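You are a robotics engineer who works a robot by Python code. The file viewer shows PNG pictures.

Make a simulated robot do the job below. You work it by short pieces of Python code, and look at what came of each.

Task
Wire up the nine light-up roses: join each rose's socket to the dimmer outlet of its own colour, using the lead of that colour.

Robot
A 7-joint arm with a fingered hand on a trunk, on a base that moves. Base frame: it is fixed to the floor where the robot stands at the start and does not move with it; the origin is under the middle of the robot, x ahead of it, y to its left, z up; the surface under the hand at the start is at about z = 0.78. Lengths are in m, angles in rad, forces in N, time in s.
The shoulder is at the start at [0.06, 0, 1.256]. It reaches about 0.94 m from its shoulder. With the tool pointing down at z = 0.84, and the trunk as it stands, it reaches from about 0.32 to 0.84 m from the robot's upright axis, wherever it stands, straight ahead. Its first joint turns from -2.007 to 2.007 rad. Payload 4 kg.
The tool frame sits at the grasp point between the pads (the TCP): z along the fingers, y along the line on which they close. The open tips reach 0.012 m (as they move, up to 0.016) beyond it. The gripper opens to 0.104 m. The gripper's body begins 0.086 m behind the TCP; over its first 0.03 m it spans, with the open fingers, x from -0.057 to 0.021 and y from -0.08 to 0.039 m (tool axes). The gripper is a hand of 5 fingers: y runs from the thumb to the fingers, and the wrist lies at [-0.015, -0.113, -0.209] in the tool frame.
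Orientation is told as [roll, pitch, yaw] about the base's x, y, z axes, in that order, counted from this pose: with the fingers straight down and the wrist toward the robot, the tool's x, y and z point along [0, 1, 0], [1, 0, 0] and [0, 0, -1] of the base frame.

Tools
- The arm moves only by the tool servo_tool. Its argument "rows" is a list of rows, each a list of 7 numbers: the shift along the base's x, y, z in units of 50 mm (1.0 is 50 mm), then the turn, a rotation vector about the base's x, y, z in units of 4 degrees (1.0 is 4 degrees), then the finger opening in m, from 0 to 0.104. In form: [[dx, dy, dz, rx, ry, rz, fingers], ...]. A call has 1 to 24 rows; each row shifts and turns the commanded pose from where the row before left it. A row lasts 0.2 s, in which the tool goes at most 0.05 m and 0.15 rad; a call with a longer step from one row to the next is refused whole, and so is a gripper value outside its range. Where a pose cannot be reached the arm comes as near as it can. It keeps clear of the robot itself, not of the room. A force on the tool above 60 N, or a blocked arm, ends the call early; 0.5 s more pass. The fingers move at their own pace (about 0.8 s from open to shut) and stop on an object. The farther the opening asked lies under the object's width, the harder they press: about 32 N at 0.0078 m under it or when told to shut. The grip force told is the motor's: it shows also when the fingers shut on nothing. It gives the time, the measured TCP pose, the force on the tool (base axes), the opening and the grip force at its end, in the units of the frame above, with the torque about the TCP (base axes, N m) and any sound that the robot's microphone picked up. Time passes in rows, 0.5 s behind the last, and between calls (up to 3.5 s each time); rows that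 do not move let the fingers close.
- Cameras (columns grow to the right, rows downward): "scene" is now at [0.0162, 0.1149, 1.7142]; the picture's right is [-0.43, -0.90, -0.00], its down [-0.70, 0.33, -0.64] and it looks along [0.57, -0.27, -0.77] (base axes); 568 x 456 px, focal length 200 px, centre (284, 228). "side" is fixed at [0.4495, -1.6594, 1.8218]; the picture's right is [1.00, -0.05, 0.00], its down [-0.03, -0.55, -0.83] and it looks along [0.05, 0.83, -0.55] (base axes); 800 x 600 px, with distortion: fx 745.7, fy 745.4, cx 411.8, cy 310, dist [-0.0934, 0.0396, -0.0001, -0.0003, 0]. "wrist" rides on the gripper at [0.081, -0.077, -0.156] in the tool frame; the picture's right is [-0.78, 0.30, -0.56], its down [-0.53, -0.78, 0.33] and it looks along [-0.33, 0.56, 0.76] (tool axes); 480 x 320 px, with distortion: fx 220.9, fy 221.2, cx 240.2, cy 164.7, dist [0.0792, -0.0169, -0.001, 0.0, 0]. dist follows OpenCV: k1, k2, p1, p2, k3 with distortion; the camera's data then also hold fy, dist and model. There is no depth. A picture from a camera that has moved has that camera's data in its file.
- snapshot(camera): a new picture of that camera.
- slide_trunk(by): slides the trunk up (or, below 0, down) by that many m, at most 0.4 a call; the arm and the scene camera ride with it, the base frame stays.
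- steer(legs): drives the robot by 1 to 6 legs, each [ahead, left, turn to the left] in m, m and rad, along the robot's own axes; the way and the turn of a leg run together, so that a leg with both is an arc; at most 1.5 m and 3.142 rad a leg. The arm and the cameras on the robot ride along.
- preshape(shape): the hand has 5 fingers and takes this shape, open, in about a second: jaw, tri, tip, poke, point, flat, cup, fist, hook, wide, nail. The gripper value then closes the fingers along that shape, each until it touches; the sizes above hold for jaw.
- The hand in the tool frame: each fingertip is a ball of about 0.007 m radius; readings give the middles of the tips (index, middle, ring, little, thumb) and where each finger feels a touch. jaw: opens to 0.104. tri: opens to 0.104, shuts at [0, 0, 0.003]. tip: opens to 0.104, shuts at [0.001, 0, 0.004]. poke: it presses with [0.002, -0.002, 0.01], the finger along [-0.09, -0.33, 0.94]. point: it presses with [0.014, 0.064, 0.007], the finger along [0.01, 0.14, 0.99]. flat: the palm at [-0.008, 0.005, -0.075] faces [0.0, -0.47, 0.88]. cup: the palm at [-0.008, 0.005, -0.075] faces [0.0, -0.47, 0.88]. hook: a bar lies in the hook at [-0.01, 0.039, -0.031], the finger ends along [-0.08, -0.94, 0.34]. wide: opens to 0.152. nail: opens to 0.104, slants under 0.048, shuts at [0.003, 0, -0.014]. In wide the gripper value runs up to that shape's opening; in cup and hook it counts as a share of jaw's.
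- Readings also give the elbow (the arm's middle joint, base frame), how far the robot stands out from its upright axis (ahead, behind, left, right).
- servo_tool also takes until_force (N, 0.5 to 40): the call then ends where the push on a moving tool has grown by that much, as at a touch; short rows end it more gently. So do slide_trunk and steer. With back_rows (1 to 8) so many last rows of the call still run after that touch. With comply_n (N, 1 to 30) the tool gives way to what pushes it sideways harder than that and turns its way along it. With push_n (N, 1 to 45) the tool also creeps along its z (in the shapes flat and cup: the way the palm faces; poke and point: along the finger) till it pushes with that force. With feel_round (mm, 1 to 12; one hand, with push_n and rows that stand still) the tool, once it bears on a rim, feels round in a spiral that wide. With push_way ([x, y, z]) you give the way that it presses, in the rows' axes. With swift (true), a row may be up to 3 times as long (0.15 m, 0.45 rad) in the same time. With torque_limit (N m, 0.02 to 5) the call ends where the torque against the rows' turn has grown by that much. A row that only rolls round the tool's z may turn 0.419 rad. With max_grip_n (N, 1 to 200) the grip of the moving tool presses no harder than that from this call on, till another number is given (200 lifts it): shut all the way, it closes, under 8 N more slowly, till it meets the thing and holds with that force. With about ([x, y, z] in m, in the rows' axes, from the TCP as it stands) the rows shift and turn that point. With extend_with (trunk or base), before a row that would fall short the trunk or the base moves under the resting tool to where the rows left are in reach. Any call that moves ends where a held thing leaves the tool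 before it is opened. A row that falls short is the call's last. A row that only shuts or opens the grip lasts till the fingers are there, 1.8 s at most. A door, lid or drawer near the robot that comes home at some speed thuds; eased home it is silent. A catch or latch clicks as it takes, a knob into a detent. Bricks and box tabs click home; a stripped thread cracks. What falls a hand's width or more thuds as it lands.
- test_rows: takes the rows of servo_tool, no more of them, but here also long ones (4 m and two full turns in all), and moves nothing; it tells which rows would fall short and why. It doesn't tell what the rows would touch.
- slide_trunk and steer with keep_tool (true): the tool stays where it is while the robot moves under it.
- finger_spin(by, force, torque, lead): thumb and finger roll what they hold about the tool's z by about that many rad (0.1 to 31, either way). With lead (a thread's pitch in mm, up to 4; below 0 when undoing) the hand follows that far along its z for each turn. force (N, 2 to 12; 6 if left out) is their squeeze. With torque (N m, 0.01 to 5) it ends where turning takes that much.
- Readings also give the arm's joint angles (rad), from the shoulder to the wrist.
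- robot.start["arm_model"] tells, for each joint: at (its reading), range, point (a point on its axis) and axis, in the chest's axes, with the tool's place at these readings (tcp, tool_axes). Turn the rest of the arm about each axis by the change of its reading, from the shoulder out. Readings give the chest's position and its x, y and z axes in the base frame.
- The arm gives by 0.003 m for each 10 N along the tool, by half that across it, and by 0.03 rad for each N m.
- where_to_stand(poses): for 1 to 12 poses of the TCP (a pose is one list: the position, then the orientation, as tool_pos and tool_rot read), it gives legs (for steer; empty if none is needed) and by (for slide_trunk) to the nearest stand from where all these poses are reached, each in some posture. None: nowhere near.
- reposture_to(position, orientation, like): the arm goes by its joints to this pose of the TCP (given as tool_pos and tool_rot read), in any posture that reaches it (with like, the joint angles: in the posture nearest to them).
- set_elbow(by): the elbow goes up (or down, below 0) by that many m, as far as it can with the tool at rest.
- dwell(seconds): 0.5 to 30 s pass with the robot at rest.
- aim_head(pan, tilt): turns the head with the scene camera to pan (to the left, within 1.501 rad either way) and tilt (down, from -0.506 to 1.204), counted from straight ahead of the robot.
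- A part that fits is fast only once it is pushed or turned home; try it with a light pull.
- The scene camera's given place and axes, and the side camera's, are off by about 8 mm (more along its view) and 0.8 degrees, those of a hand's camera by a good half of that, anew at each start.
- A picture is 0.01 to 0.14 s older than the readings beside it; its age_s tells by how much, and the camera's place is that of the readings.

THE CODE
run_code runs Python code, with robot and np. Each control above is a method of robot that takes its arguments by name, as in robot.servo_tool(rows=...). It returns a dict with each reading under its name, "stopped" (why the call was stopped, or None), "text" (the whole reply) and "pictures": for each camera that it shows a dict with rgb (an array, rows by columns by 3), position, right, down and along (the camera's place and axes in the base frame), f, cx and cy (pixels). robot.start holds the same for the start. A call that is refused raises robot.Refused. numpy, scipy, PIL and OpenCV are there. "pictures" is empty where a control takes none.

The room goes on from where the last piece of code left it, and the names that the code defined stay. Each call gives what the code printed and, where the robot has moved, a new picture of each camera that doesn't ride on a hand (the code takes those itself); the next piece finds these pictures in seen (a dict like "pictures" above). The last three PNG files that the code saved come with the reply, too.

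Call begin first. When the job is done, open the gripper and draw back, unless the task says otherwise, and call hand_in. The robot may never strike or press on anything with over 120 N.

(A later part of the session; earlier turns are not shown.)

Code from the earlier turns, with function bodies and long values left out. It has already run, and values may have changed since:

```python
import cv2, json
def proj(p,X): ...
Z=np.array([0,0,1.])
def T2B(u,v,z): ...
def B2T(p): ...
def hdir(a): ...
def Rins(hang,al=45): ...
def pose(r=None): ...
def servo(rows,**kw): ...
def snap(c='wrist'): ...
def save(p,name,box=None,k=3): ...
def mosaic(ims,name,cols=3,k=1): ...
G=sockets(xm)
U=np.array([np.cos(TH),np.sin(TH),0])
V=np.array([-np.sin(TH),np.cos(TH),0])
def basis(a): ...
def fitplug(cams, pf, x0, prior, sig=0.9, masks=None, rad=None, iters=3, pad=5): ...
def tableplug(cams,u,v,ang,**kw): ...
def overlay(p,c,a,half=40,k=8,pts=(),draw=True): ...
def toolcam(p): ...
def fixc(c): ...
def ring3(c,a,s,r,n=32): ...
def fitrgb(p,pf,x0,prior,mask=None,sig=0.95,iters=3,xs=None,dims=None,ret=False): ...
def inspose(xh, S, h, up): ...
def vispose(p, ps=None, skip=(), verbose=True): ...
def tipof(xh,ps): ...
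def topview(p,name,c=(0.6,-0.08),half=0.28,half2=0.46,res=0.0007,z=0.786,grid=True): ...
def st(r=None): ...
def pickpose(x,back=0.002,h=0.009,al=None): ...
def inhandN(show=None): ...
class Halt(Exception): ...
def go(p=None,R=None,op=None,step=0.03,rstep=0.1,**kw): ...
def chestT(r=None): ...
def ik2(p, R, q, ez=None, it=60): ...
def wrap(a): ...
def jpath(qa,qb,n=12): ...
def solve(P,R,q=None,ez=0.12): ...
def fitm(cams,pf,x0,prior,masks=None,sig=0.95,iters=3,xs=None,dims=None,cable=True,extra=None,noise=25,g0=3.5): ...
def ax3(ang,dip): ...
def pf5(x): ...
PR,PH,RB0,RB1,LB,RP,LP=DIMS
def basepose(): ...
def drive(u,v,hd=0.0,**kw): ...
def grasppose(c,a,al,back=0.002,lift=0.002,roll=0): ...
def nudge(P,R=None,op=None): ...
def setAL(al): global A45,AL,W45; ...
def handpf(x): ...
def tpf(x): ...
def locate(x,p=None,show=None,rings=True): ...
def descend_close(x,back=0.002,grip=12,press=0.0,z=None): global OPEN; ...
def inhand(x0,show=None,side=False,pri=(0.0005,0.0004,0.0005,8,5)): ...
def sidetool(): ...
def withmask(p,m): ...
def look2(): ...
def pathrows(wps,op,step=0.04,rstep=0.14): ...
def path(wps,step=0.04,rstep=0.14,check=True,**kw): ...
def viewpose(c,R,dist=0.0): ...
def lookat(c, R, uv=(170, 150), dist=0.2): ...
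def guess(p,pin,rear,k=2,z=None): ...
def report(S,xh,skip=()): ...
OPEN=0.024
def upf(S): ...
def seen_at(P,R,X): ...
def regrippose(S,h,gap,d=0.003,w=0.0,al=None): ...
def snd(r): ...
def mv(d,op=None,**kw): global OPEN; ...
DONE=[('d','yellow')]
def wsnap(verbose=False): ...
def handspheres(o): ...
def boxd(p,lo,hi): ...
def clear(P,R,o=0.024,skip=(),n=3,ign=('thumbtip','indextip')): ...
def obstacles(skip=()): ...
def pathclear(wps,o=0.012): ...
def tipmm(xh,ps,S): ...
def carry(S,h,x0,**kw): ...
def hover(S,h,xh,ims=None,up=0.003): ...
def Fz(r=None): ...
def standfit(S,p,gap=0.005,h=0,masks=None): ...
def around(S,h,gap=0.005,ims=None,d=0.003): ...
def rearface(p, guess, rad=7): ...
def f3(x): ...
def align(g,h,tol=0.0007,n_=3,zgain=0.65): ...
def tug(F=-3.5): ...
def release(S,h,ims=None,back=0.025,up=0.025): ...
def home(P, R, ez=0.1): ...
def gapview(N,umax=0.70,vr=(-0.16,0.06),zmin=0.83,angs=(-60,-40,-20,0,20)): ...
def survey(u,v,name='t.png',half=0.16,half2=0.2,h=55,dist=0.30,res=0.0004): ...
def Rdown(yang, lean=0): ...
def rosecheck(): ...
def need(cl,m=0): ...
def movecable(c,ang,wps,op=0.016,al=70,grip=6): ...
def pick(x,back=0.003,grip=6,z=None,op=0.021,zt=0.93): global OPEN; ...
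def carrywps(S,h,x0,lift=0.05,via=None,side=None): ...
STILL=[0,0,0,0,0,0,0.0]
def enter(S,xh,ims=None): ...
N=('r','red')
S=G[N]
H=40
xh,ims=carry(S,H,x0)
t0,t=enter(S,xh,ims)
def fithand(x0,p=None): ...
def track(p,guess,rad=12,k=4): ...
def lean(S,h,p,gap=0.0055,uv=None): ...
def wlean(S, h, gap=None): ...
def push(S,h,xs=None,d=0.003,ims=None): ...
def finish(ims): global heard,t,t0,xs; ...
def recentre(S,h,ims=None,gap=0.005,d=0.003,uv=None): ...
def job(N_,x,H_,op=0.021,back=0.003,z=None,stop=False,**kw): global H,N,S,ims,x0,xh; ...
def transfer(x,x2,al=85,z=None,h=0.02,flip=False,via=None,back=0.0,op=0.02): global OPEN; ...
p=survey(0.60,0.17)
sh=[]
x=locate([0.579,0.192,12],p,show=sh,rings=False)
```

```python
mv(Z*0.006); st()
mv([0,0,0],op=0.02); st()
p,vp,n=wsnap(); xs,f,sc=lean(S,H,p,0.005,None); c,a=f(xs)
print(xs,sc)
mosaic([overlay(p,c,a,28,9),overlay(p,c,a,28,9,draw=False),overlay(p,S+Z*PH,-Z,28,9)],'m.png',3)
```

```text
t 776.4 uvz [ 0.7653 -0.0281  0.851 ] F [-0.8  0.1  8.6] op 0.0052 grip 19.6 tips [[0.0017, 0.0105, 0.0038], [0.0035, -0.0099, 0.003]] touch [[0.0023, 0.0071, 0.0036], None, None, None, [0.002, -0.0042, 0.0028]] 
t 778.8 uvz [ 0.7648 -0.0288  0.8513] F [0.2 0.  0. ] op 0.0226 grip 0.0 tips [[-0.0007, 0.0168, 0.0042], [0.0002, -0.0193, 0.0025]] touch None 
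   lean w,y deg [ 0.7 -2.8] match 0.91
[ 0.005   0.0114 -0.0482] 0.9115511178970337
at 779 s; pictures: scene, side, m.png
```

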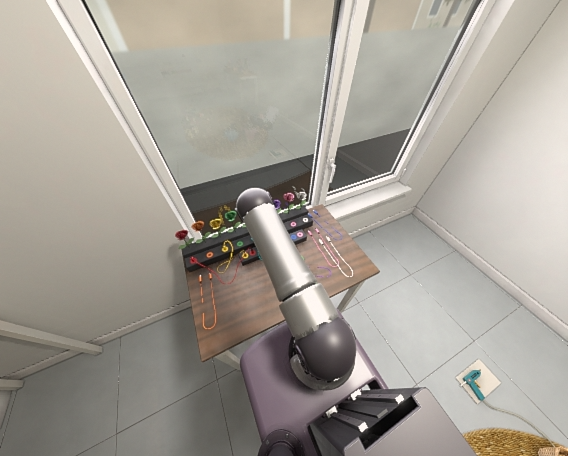

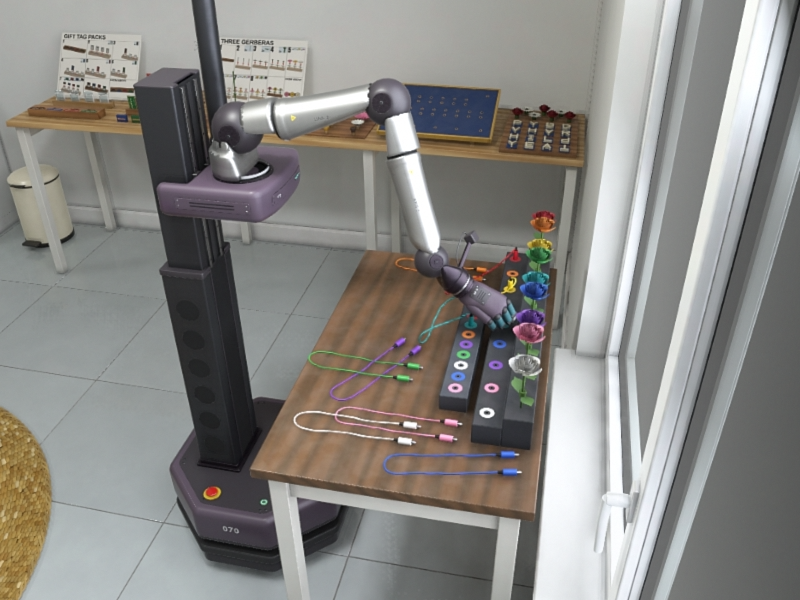

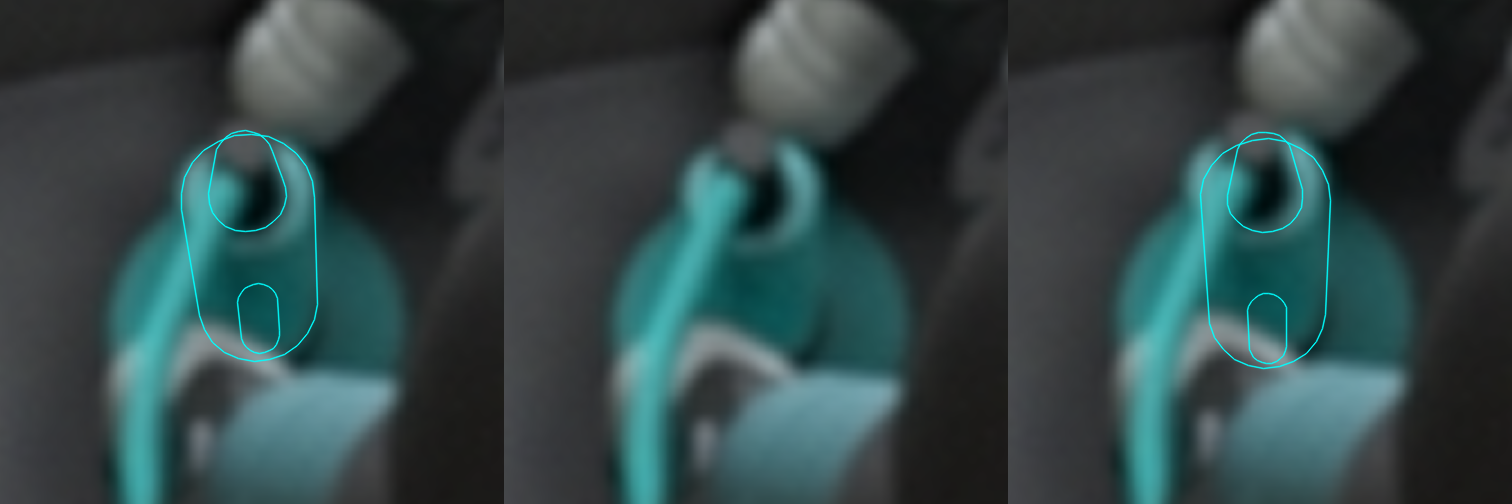

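```python
ims=[]
xs=recentre(S,H,ims,gap=0.003); heard=push(S,H,ims=ims)
if heard:
    release(S,H,ims); DONE.append(N); print(DONE)
mosaic(ims,'m.png',4)
```

```text
lean w,y deg [ 1.2 -1.3] match 0.93
   pinch off by w,y,z [-0.7 -0.8  1. ]
   pinch off by w,y,z [-0.2  0.2  5.1]
   pinch off by w,y,z [ 0.2 -0.2  3.1]
   pinch off by w,y,z [0.4 0.4 0.4]
   rear face off axis 0.8, off pinch -0.4, pinch y -0.9, gap 5.8 mm; match 0.88
t 783.8 uvz [ 0.7636 -0.0283  0.8525] F [-1.1  1.  -0.1] op 0.0061 grip 20.7 tips [[0.0012, 0.0108, 0.0032], [0.0003, -0.0103, 0.0039]] touch [[0.0009, 0.0068, 0.0039], None, None, None, [0.0001, -0.0056, 0.0029]] 
push (mm over seated/N/lean mm): 2.4/2.4/0.4, 2.6/6.2/0.1, 0.5/8.0/1.0, 0.5/9.9/1.3, 0.8/12.7/1.3, 0.6/12.3/1.1, -4.6/10.9/0.5 SNAP, -4.7/10.9/0.2, -5.0/13.9/-0.0 ['heard: snap']
t 788.6 uvz [ 0.7642 -0.0298  0.8447] F [-2.7  1.1 13.9] op 0.0065 grip 20.0 tips [[0.0018, 0.0109, 0.0044], [0.0022, -0.0097, 0.0034]] touch [[0.0017, 0.0067, 0.004], None, None, None, [0.0023, -0.0058, 0.0038]] 
pose error [0.0043 0.    ]
[('d', 'yellow'), ('r', 'yellow'), ('d', 'red'), ('r', 'red'), ('d', 'teal'), ('r', 'teal')]
at 792 s; pictures: scene, side, m.png
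```

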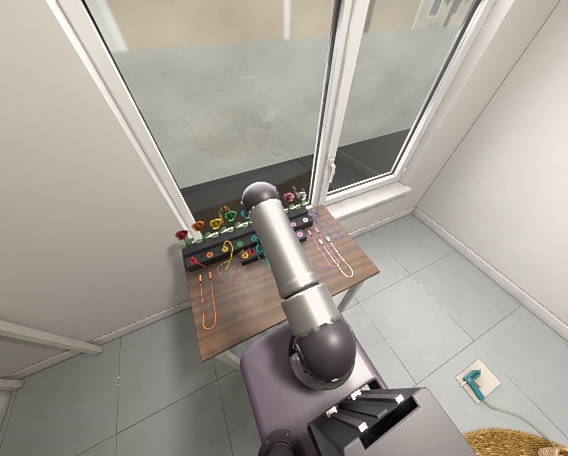

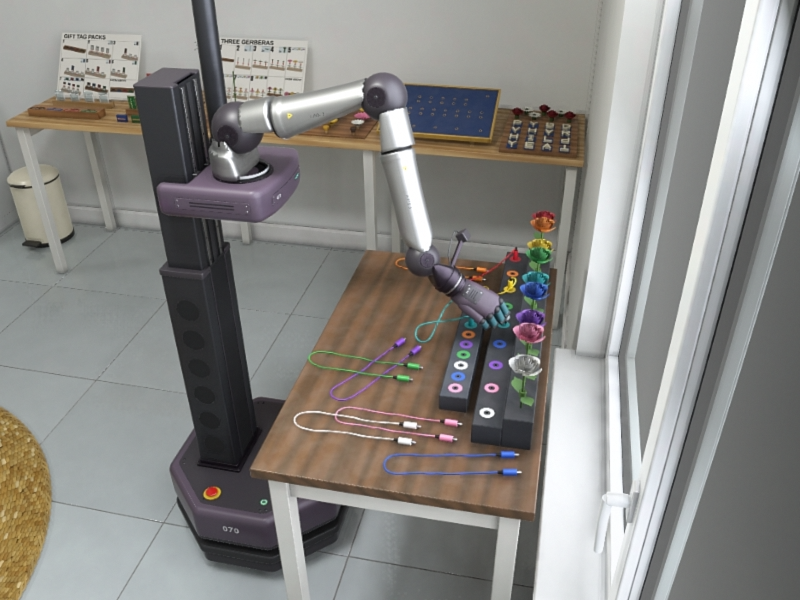

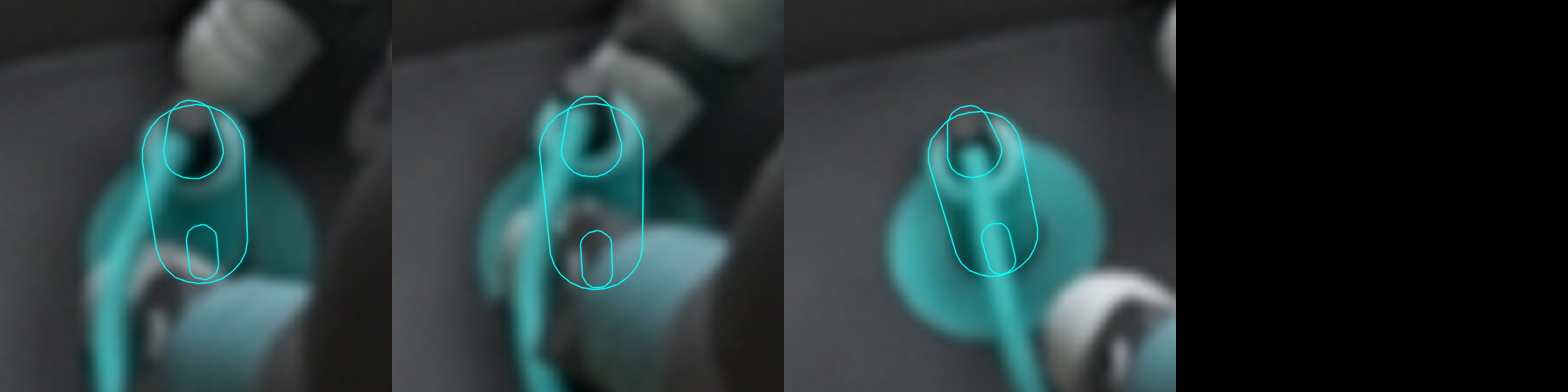

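```python
def finish(ims,entered=False):
    global xs,heard,t0,t
    if not entered:
        t0,t=enter(S,xh,ims)
        if not (t[2]<-5 and t0[2]-t[2]>3): raise Halt('entry unsure')
    for k in range(3):
        xs=recentre(S,H,ims,gap=0.005 if k==0 else 0.0035); heard=push(S,H,ims=ims)
        if heard: break
        if Fz()>8: mv(Z*0.005)
    if not heard: raise Halt('no snap')
    release(S,H,ims); DONE.append(N); print('DONE',len(DONE),DONE[-1])
go(pose()[0]-U*0.02+Z*0.05)
p=survey(0.64,0.12,half=0.17,half2=0.25,res=0.0005)
save(p,'w.png')
```

```text
at 796 s; pictures: scene, side, t.png, w.png
```

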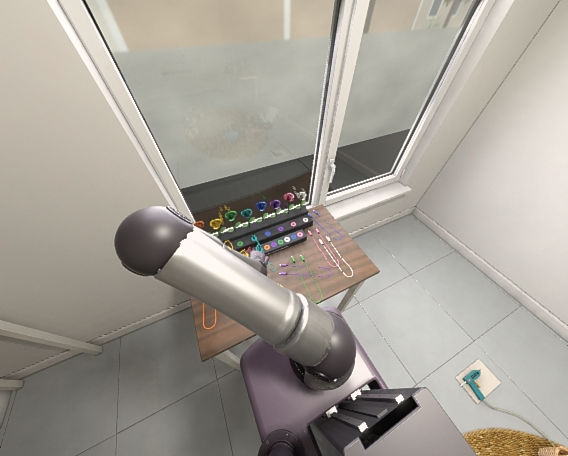

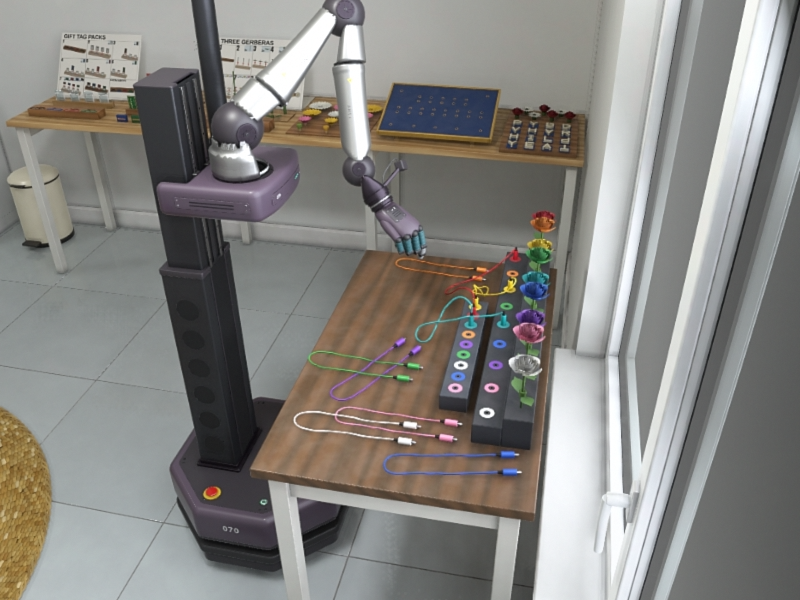

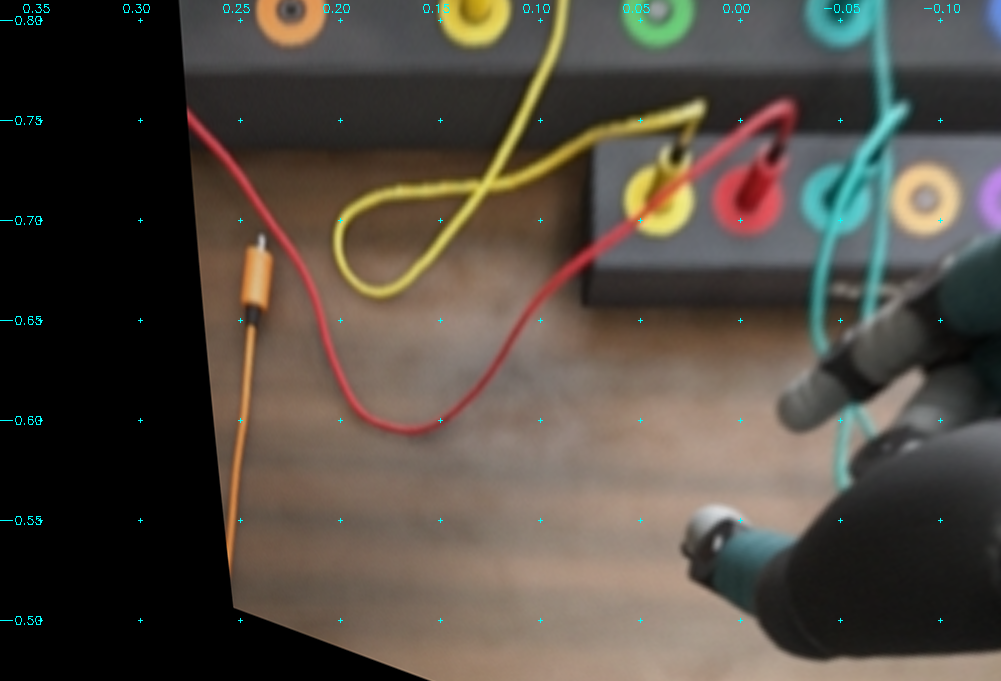

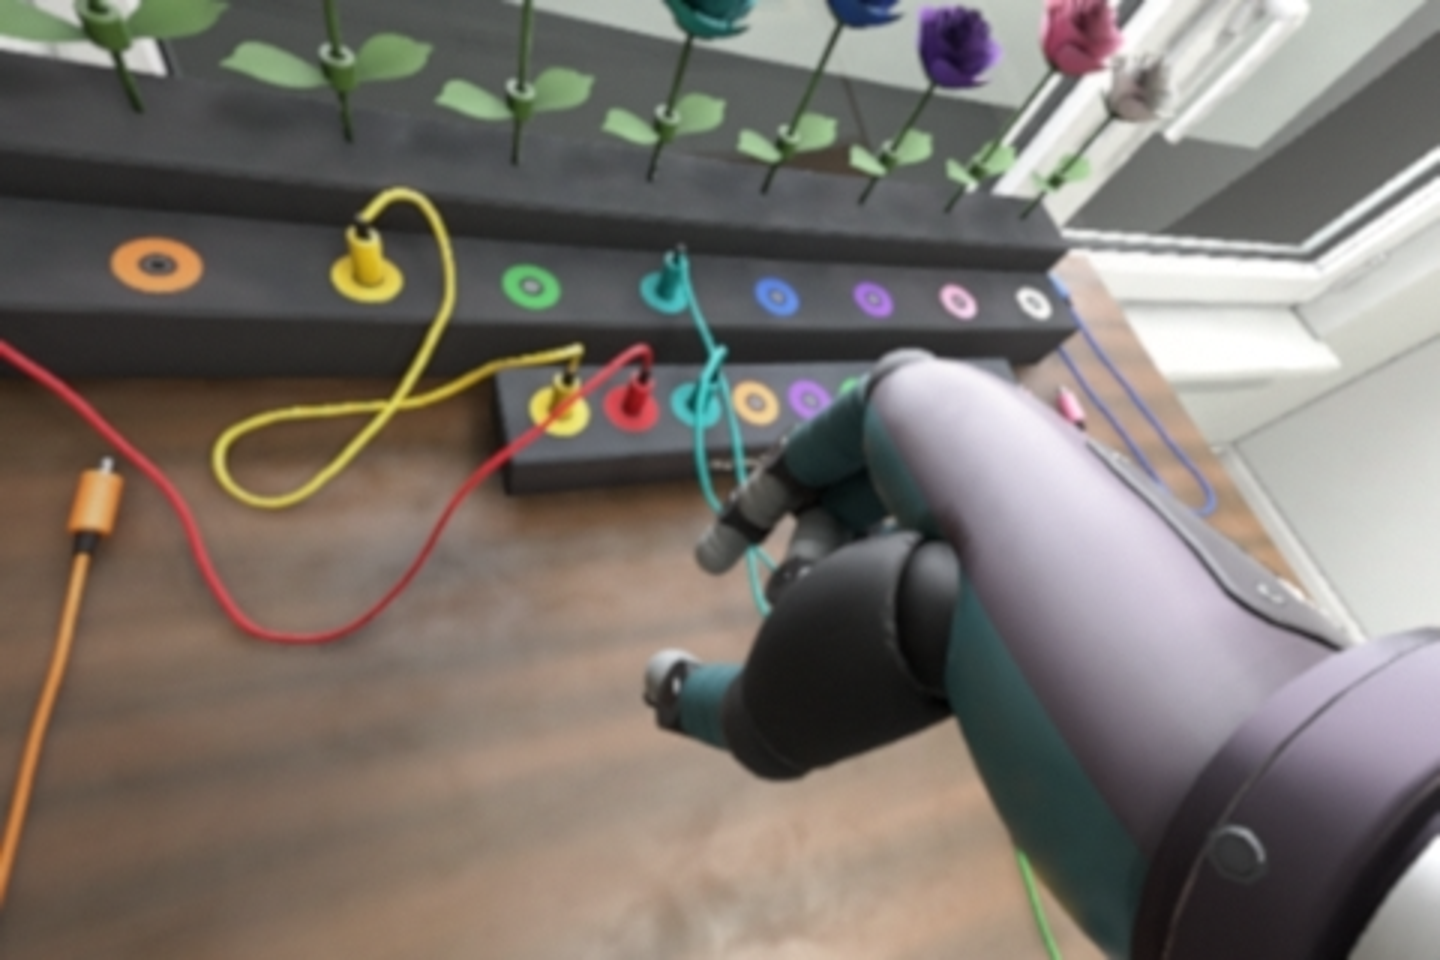

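```python
p=survey(0.66,0.26,half=0.14,half2=0.16)
sh=[]
xl=locate([0.675,0.289,-7],p,show=sh,rings=False); xr=locate([0.670,0.241,-7],p,show=sh,rings=False)
mosaic(sh,'m.png',2); save(p,'w.png')
for h in (10,20,30,40,50,60,70):
    print(h, clear(*inspose([0.002,0.001,0.003,38,0],G[('r','orange')],h,-0.010),0.02))
```

```text
pose error [0.004  0.0064]
located [ 0.6766  0.2893 -5.9578] [ 0.675   0.2893 -6.6636] 4.7
located [ 0.6709  0.242  -6.4974] [ 0.6695  0.242  -7.8869] 5.0
10 [(7, 'indextip', 'rosefront'), (8, 'thumbtip', 'rosefront'), (17, 'indexDIP', 'rosefront')]
20 [(7, 'indextip', 'rosefront'), (8, 'thumbtip', 'rosefront'), (17, 'indexDIP', 'rosefront')]
30 [(7, 'indextip', 'rosefront'), (8, 'thumbtip', 'rosefront'), (17, 'indexDIP', 'rosefront')]
40 [(7, 'indextip', 'rosefront'), (8, 'thumbtip', 'rosefront'), (17, 'indexDIP', 'rosefront')]
50 [(7, 'indextip', 'rosefront'), (8, 'thumbtip', 'rosefront'), (10, 'ring', 'r-yellow')]
60 [(6, 'little', 'r-yellow'), (7, 'indextip', 'rosefront'), (8, 'thumbtip', 'rosefront')]
70 [(-6, 'little', 'r-yellow'), (6, 'indexDIP', 'roseback'), (7, 'indextip', 'rosefront')]
at 797 s; pictures: scene, side, t.png, m.png, w.png
```

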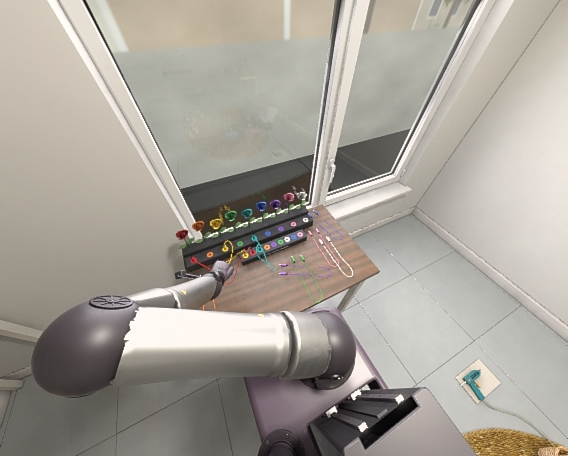

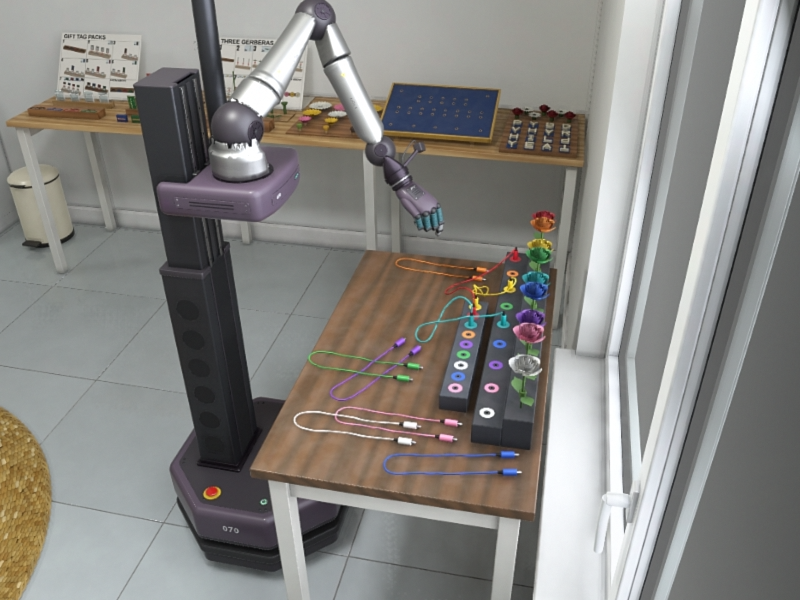

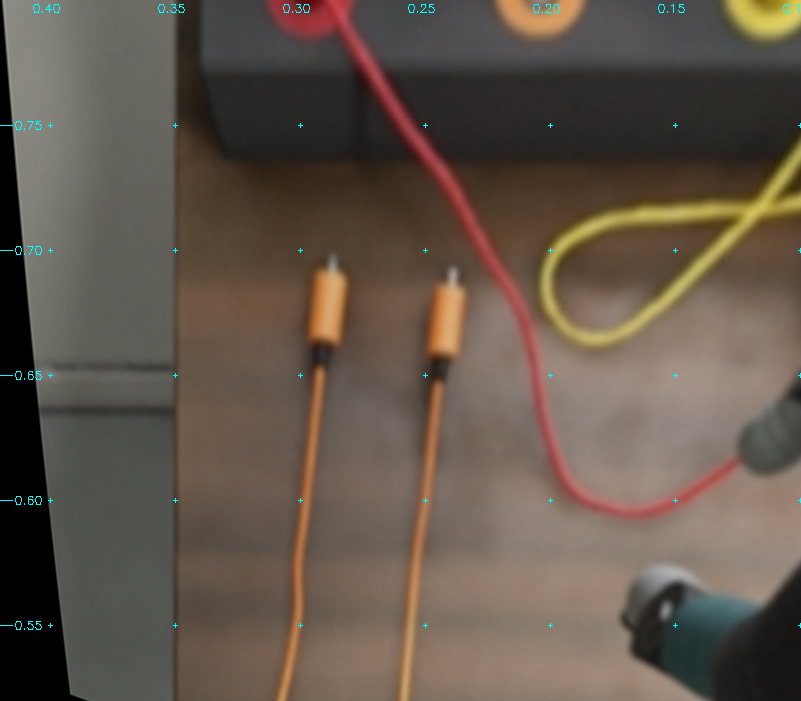

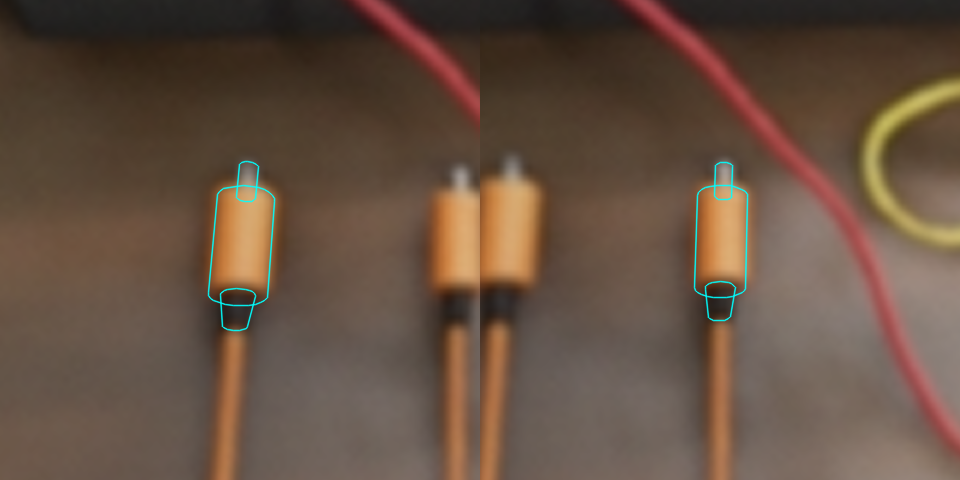

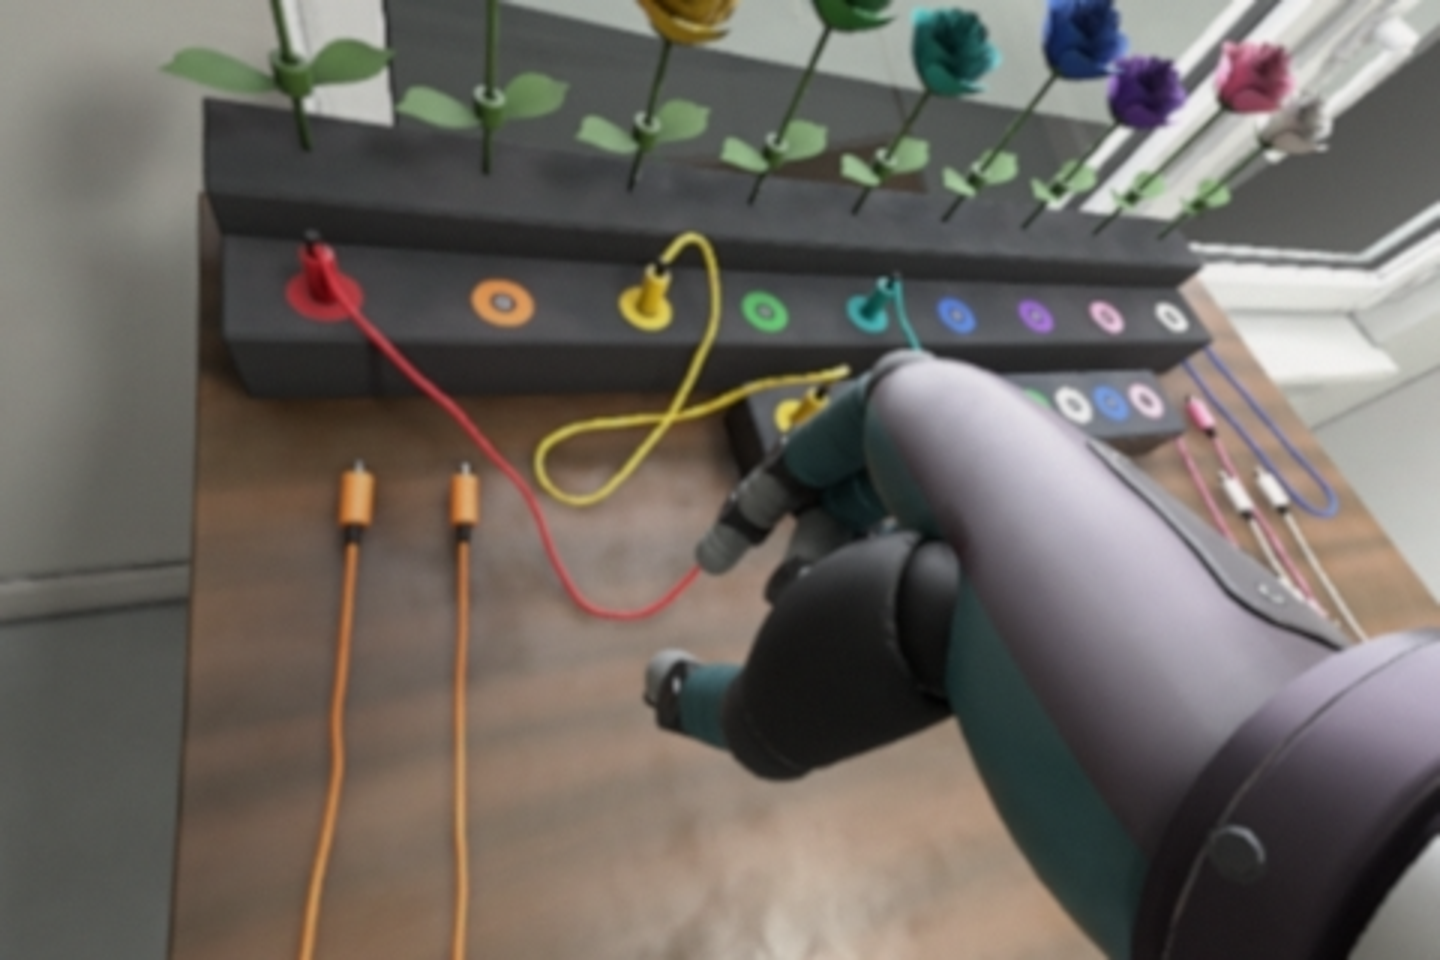

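```python
job(('d','orange'),xr,70,op=0.020)
```

```text
clearance (7, 'indextip', 'dimmer')
clearance (8, 'indexDIP', 'table')
clearance (28, 'indexDIP', 'table')
STOPPED: stopped in row 12: the force on the tool changed by as much as was asked; the commanded pose now lies on the row's line, as far along as the tool got
t 806.9 uvz [0.6634 0.2438 0.7888] F [-0.2  0.4  1.7] op 0.0206 grip 0.1 tips [[-0.0006, 0.0174, 0.0038], [0.0002, -0.0182, 0.0029]] touch [[0.0029, 0.0181, 0.0122], None, None, None, [0.0033, -0.0218, 0.0116]] 
t 807.8 uvz [0.6628 0.2449 0.7907] F [-0.1  0.4  1.3] op 0.0069 grip 2.7 tips [[0.001, 0.0106, 0.0034], [0.0, -0.0126, 0.0029]] touch [[0.0021, 0.0079, 0.0073], None, None, None, [0.0012, -0.0067, 0.0038]] 
at the pick w,y,d [ 0.0013 -0.0019  0.0042]
clearance (15, 'indexDIP', 'table')
STOPPED: stopped in row 22: the held thing left the tool; the commanded pose is now the measured one
Traceback (most recent call last):
  File "code92", line 1, in <module>
    job(('d','orange'),xr,70,op=0.020)
    ~~~^^^^^^^^^^^^^^^^^^^^^^^^^^^^^^^
  File "code83", line 24, in job
    xh,im=carry(S,H,x0,**kw); ims.append(im[0])
          ~~~~~^^^^^^^^^^^^^
  File "code57", line 26, in carry
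    path(wps); st()
    ~~~~^^^^^
  File "code41", line 15, in path
    if r['stopped'] and 'until_force' not in kw: raise Halt(r['stopped'])
                                                 ^^^^^^^^^^^^^^^^^^^^^^^^
Halt: stopped in row 22: the held thing left the tool; the commanded pose is now the measured one
at 813 s; pictures: scene, side
```

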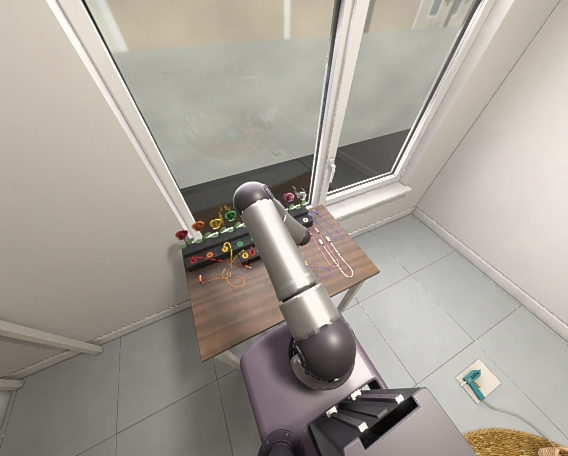

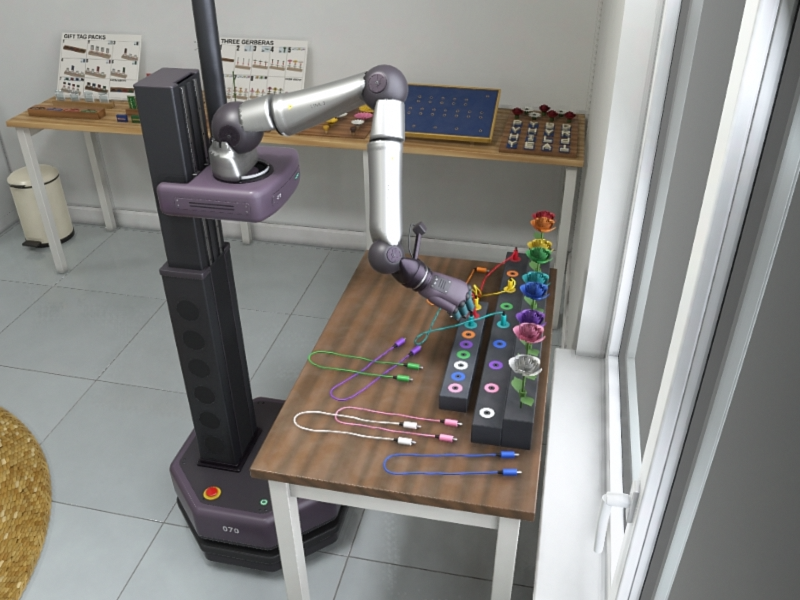

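```python
st(); save(snap(),'w0.png',k=2)
mv([0,0,0],op=0.021)
p=survey(0.62,0.10,half=0.17,half2=0.25,res=0.0005); save(p,'w.png')
```

```text
t 812.6 uvz [ 0.6735 -0.082   0.9026] F [0.3 0.3 0.1] op 0.0 grip 3.3 tips [[0.0004, 0.0062, 0.0057], [-0.0001, -0.0073, 0.003]] touch None
at 819 s; pictures: scene, side, w0.png, t.png, w.png
```

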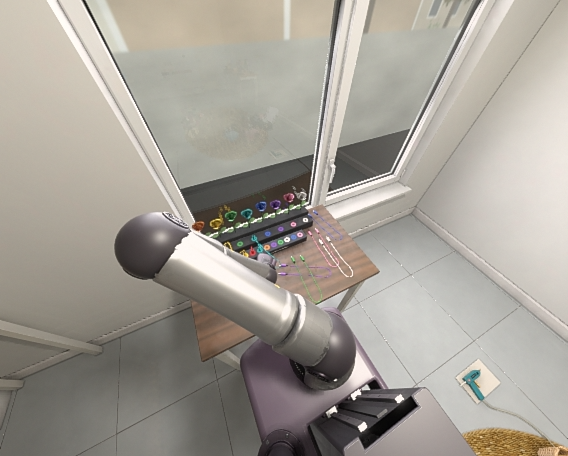

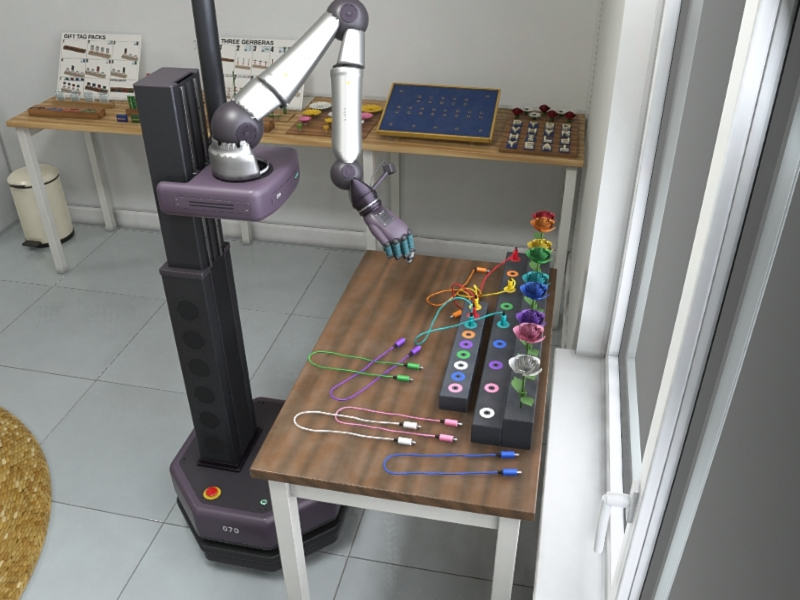

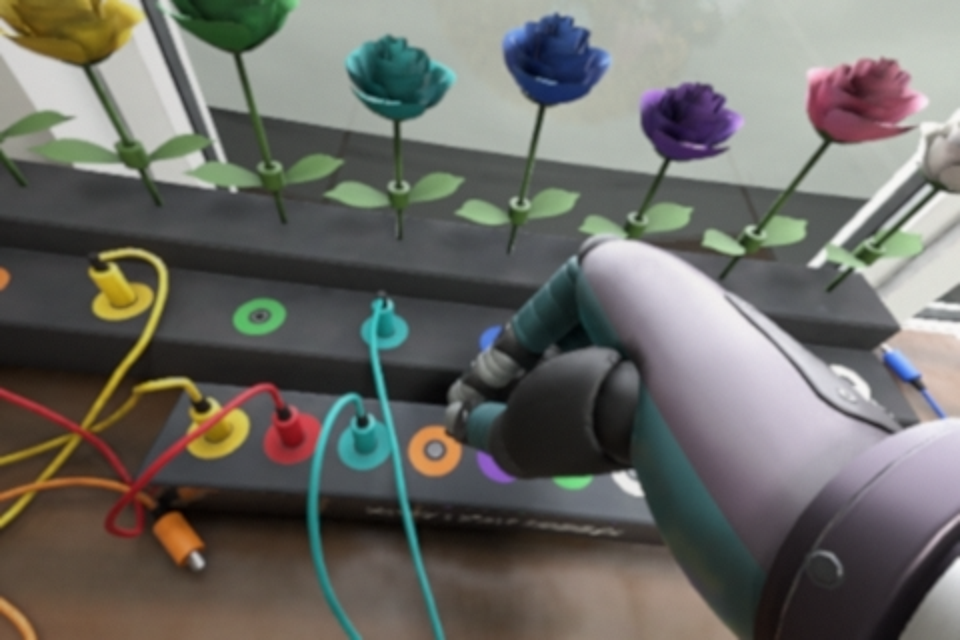

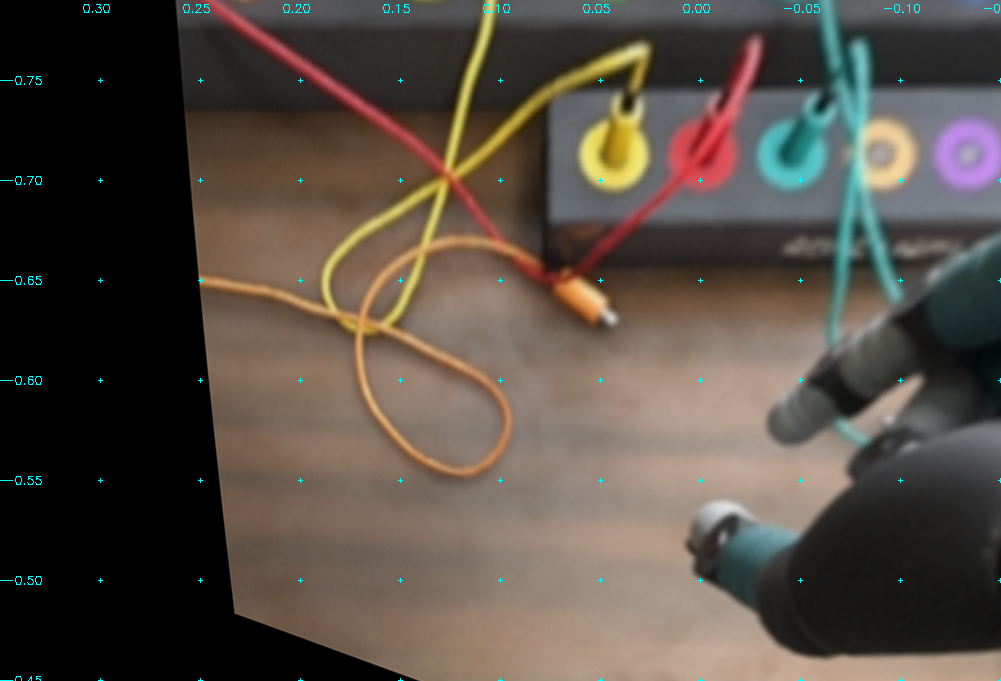

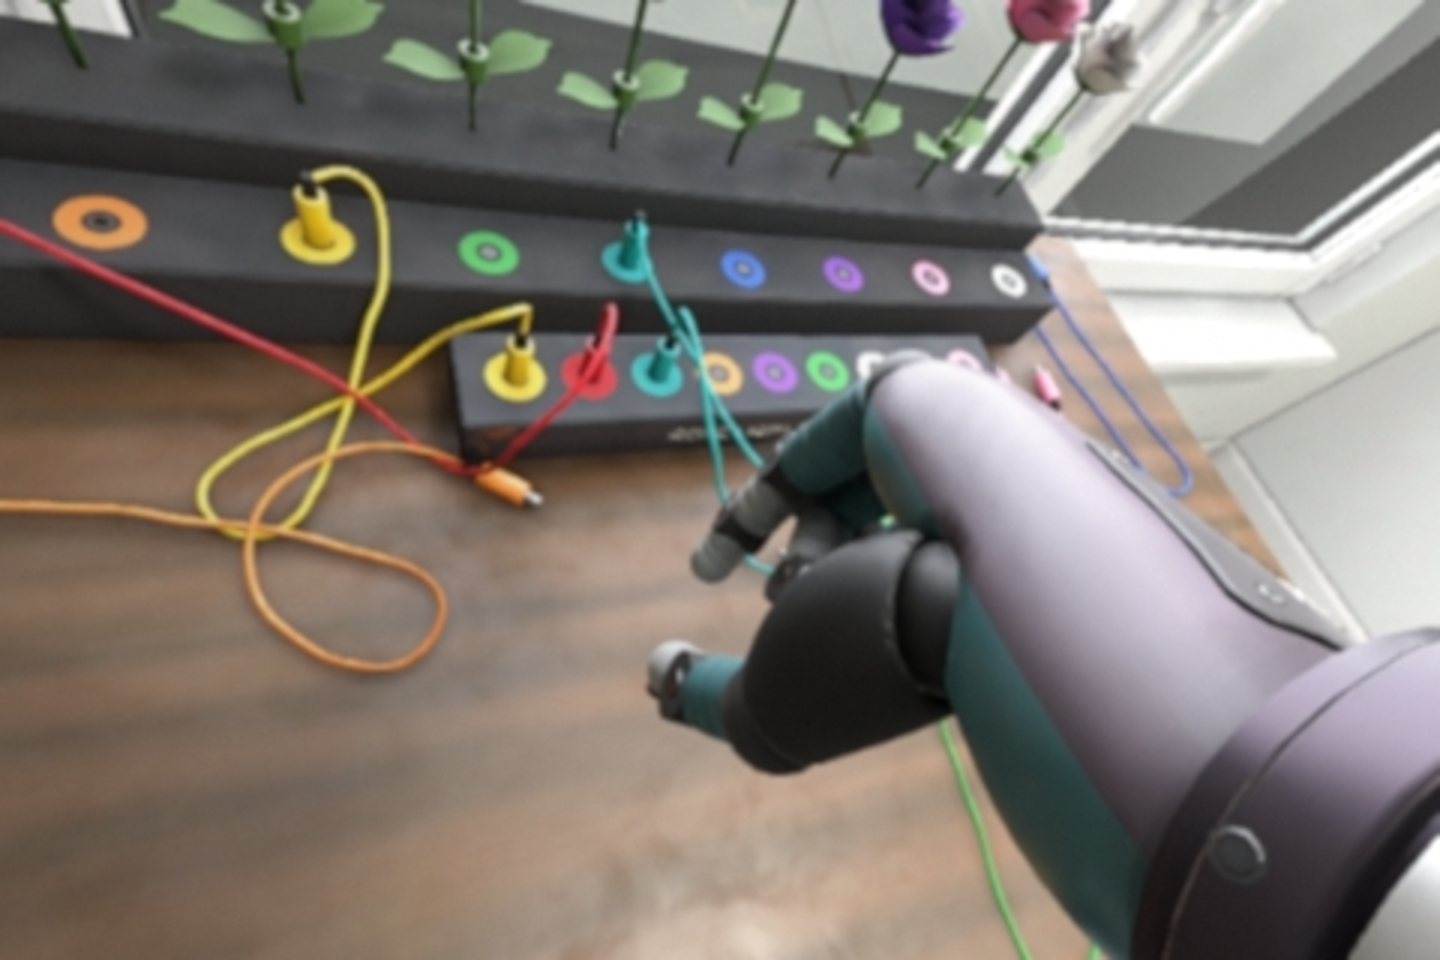

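```python
def closeup(c,h=55,al=15,dist=0.19,px=(140,150)):
    R=Rins(h,al); P=lookat(c,R,px,dist); print(B2T(P).round(3),clear(P,R,OPEN,ign=()))
    need(clear(P,R,OPEN,ign=()),15)
    go(P,R,rstep=0.14,step=0.04); return wsnap()[0]
c=T2B(0.645,0.06,0.79)
p1=closeup(c,h=55,dist=0.22)
p2=closeup(c,h=90,al=0,dist=0.24)
def crop(p,c,r=60,k=6):
    uv=proj(p,c)[0]; M=np.array([[k,0,-(uv[0]-r)*k],[0,k,-(uv[1]-r)*k]],float)
    return cv2.warpAffine(p['rgb'],M,(2*r*k,2*r*k),flags=cv2.INTER_CUBIC)
mosaic([crop(p1,c),crop(p2,c)],'m.png',2)
```

```text
[ 0.577 -0.006  0.807] [(16, 'indextip', 'table'), (17, 'thumbtip', 'table'), (29, 'indexDIP', 'table')]
clearance (16, 'indextip', 'table')
[ 0.619 -0.026  0.848] [(20, 'indexPIP', 'd-teal'), (25, 'indextip', 'dimmer'), (27, 'indexDIP', 'd-teal')]
clearance (20, 'indexPIP', 'd-teal')
at 822 s; pictures: scene, side, m.png
```

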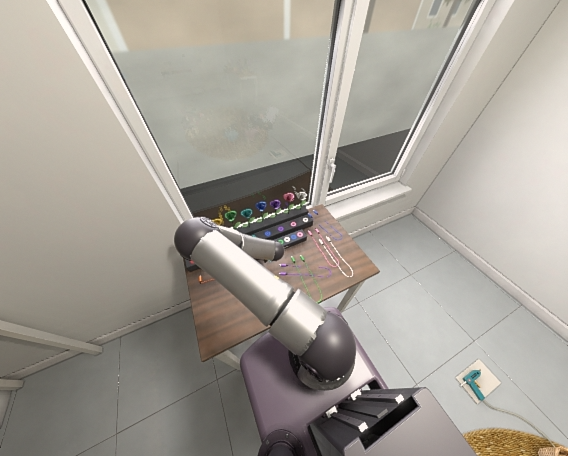

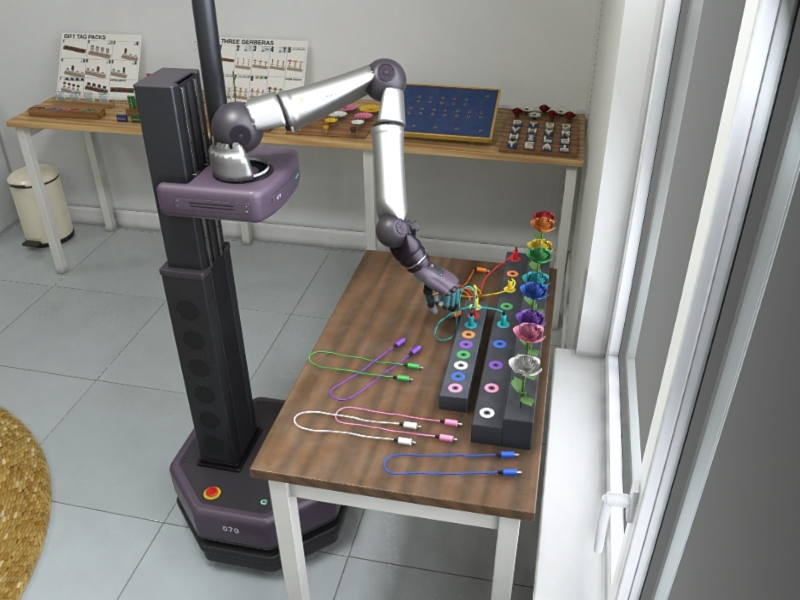

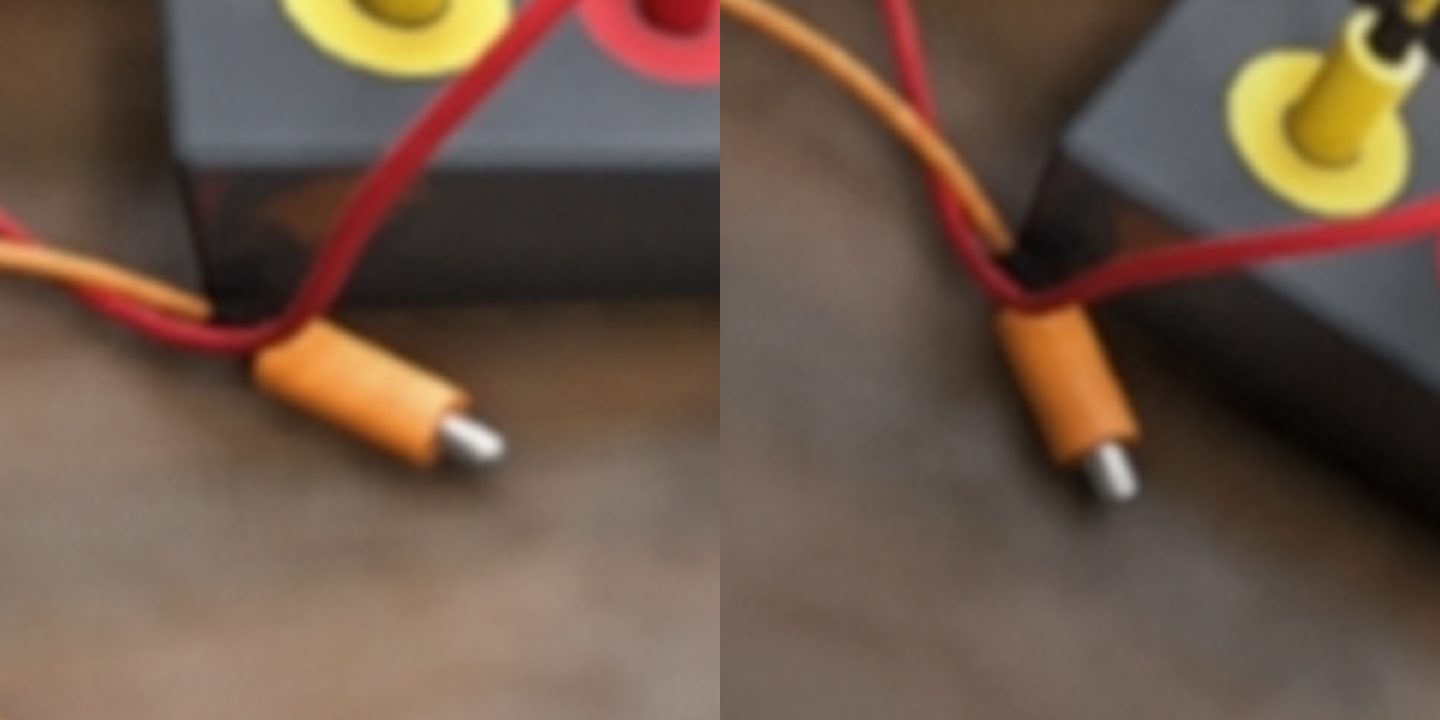

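```python
go(pose()[0]+Z*0.07-U*0.02)
pa=survey(0.62,0.20,half=0.12,half2=0.17,name='t.png')
pb=survey(0.62,0.05,half=0.12,half2=0.17,name='t2.png',h=55)
pc=survey(0.62,0.13,half=0.12,half2=0.17,name='t3.png',h=100)
def colscore(p,col):
    im=cv2.GaussianBlur(p['rgb'].astype(np.float32),(0,0),0.6); hsv=cv2.cvtColor(im/255,cv2.COLOR_RGB2HSV)
    H0={'orange':27,'red':355,'yellow':55,'teal':178,'green':120,'purple':275,'blue':225,'pink':335}
    if col=='white': return np.clip((hsv[...,2]-0.6)/0.25,0,1)*np.clip((0.25-hsv[...,1])/0.15,0,1)
    dh=np.abs((hsv[...,0]-H0[col]+180)%360-180); ch=hsv[...,1]*hsv[...,2]
    return np.exp(-(dh/14)**2)*np.clip((ch-0.18)/0.3,0,1)
def carve(views,col,u0,u1,v0,v1,z0=0.780,z1=0.88,res=0.001,name='c.png'):
    us=np.arange(u1,u0,-res); vs=np.arange(v1,v0,-res); zs=np.arange(z0,z1,0.002); sc=[colscore(q,col) for q in views]
    UU,VV=np.meshgrid(us,vs,indexing='ij'); o=T2B(0,0,0); vol=[]
    for z in zs:
        X=o+UU[...,None]*U+VV[...,None]*V+Z*z; m=np.ones(UU.shape,np.float32)
        for q,s in zip(views,sc):
            uv=proj(q,X.reshape(-1,3)).reshape(UU.shape+(2,)).astype(np.float32); m*=cv2.remap(s,uv[...,0],uv[...,1],cv2.INTER_LINEAR)
        vol.append(m**(1/len(views)))
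    vol=np.array(vol); best=vol.max(0); w=vol**6+1e-9; zz=(w*zs[:,None,None]).sum(0)/w.sum(0)
    im=cv2.applyColorMap(np.clip((zz-z0)/(z1-z0)*255,0,255).astype(np.uint8),cv2.COLORMAP_JET)[...,::-1]*np.clip(best*1.6,0,1)[...,None]
    k=4; im=cv2.resize(im.astype(np.uint8),None,fx=k,fy=k,interpolation=cv2.INTER_NEAREST); pts=[]
    for idx in np.argsort(-best.ravel()):
        i,j=np.unravel_index(idx,best.shape)
        if best[i,j]<0.3: break
        if all(np.hypot(us[i]-a,vs[j]-b)>0.018 for a,b,_ in pts):
            pts.append((us[i],vs[j],zz[i,j])); cv2.putText(im,'%.0f,%.0f,%.0f'%(us[i]*1e3,vs[j]*1e3,(zz[i,j]-0.78)*1e3),(j*k+5,i*k),0,0.42,(255,255,255),1); cv2.circle(im,(j*k,i*k),2,(255,255,255),-1)
    from PIL import Image; Image.fromarray(im).save(name); return pts
pts=carve([pa,pb,pc],'orange',0.52,0.72,0.0,0.30,z1=0.84)
save(pa,'w.png')
```

```text
pose error [0.0039 0.0045]
at 829 s; pictures: scene, side, t3.png, c.png, w.png
```

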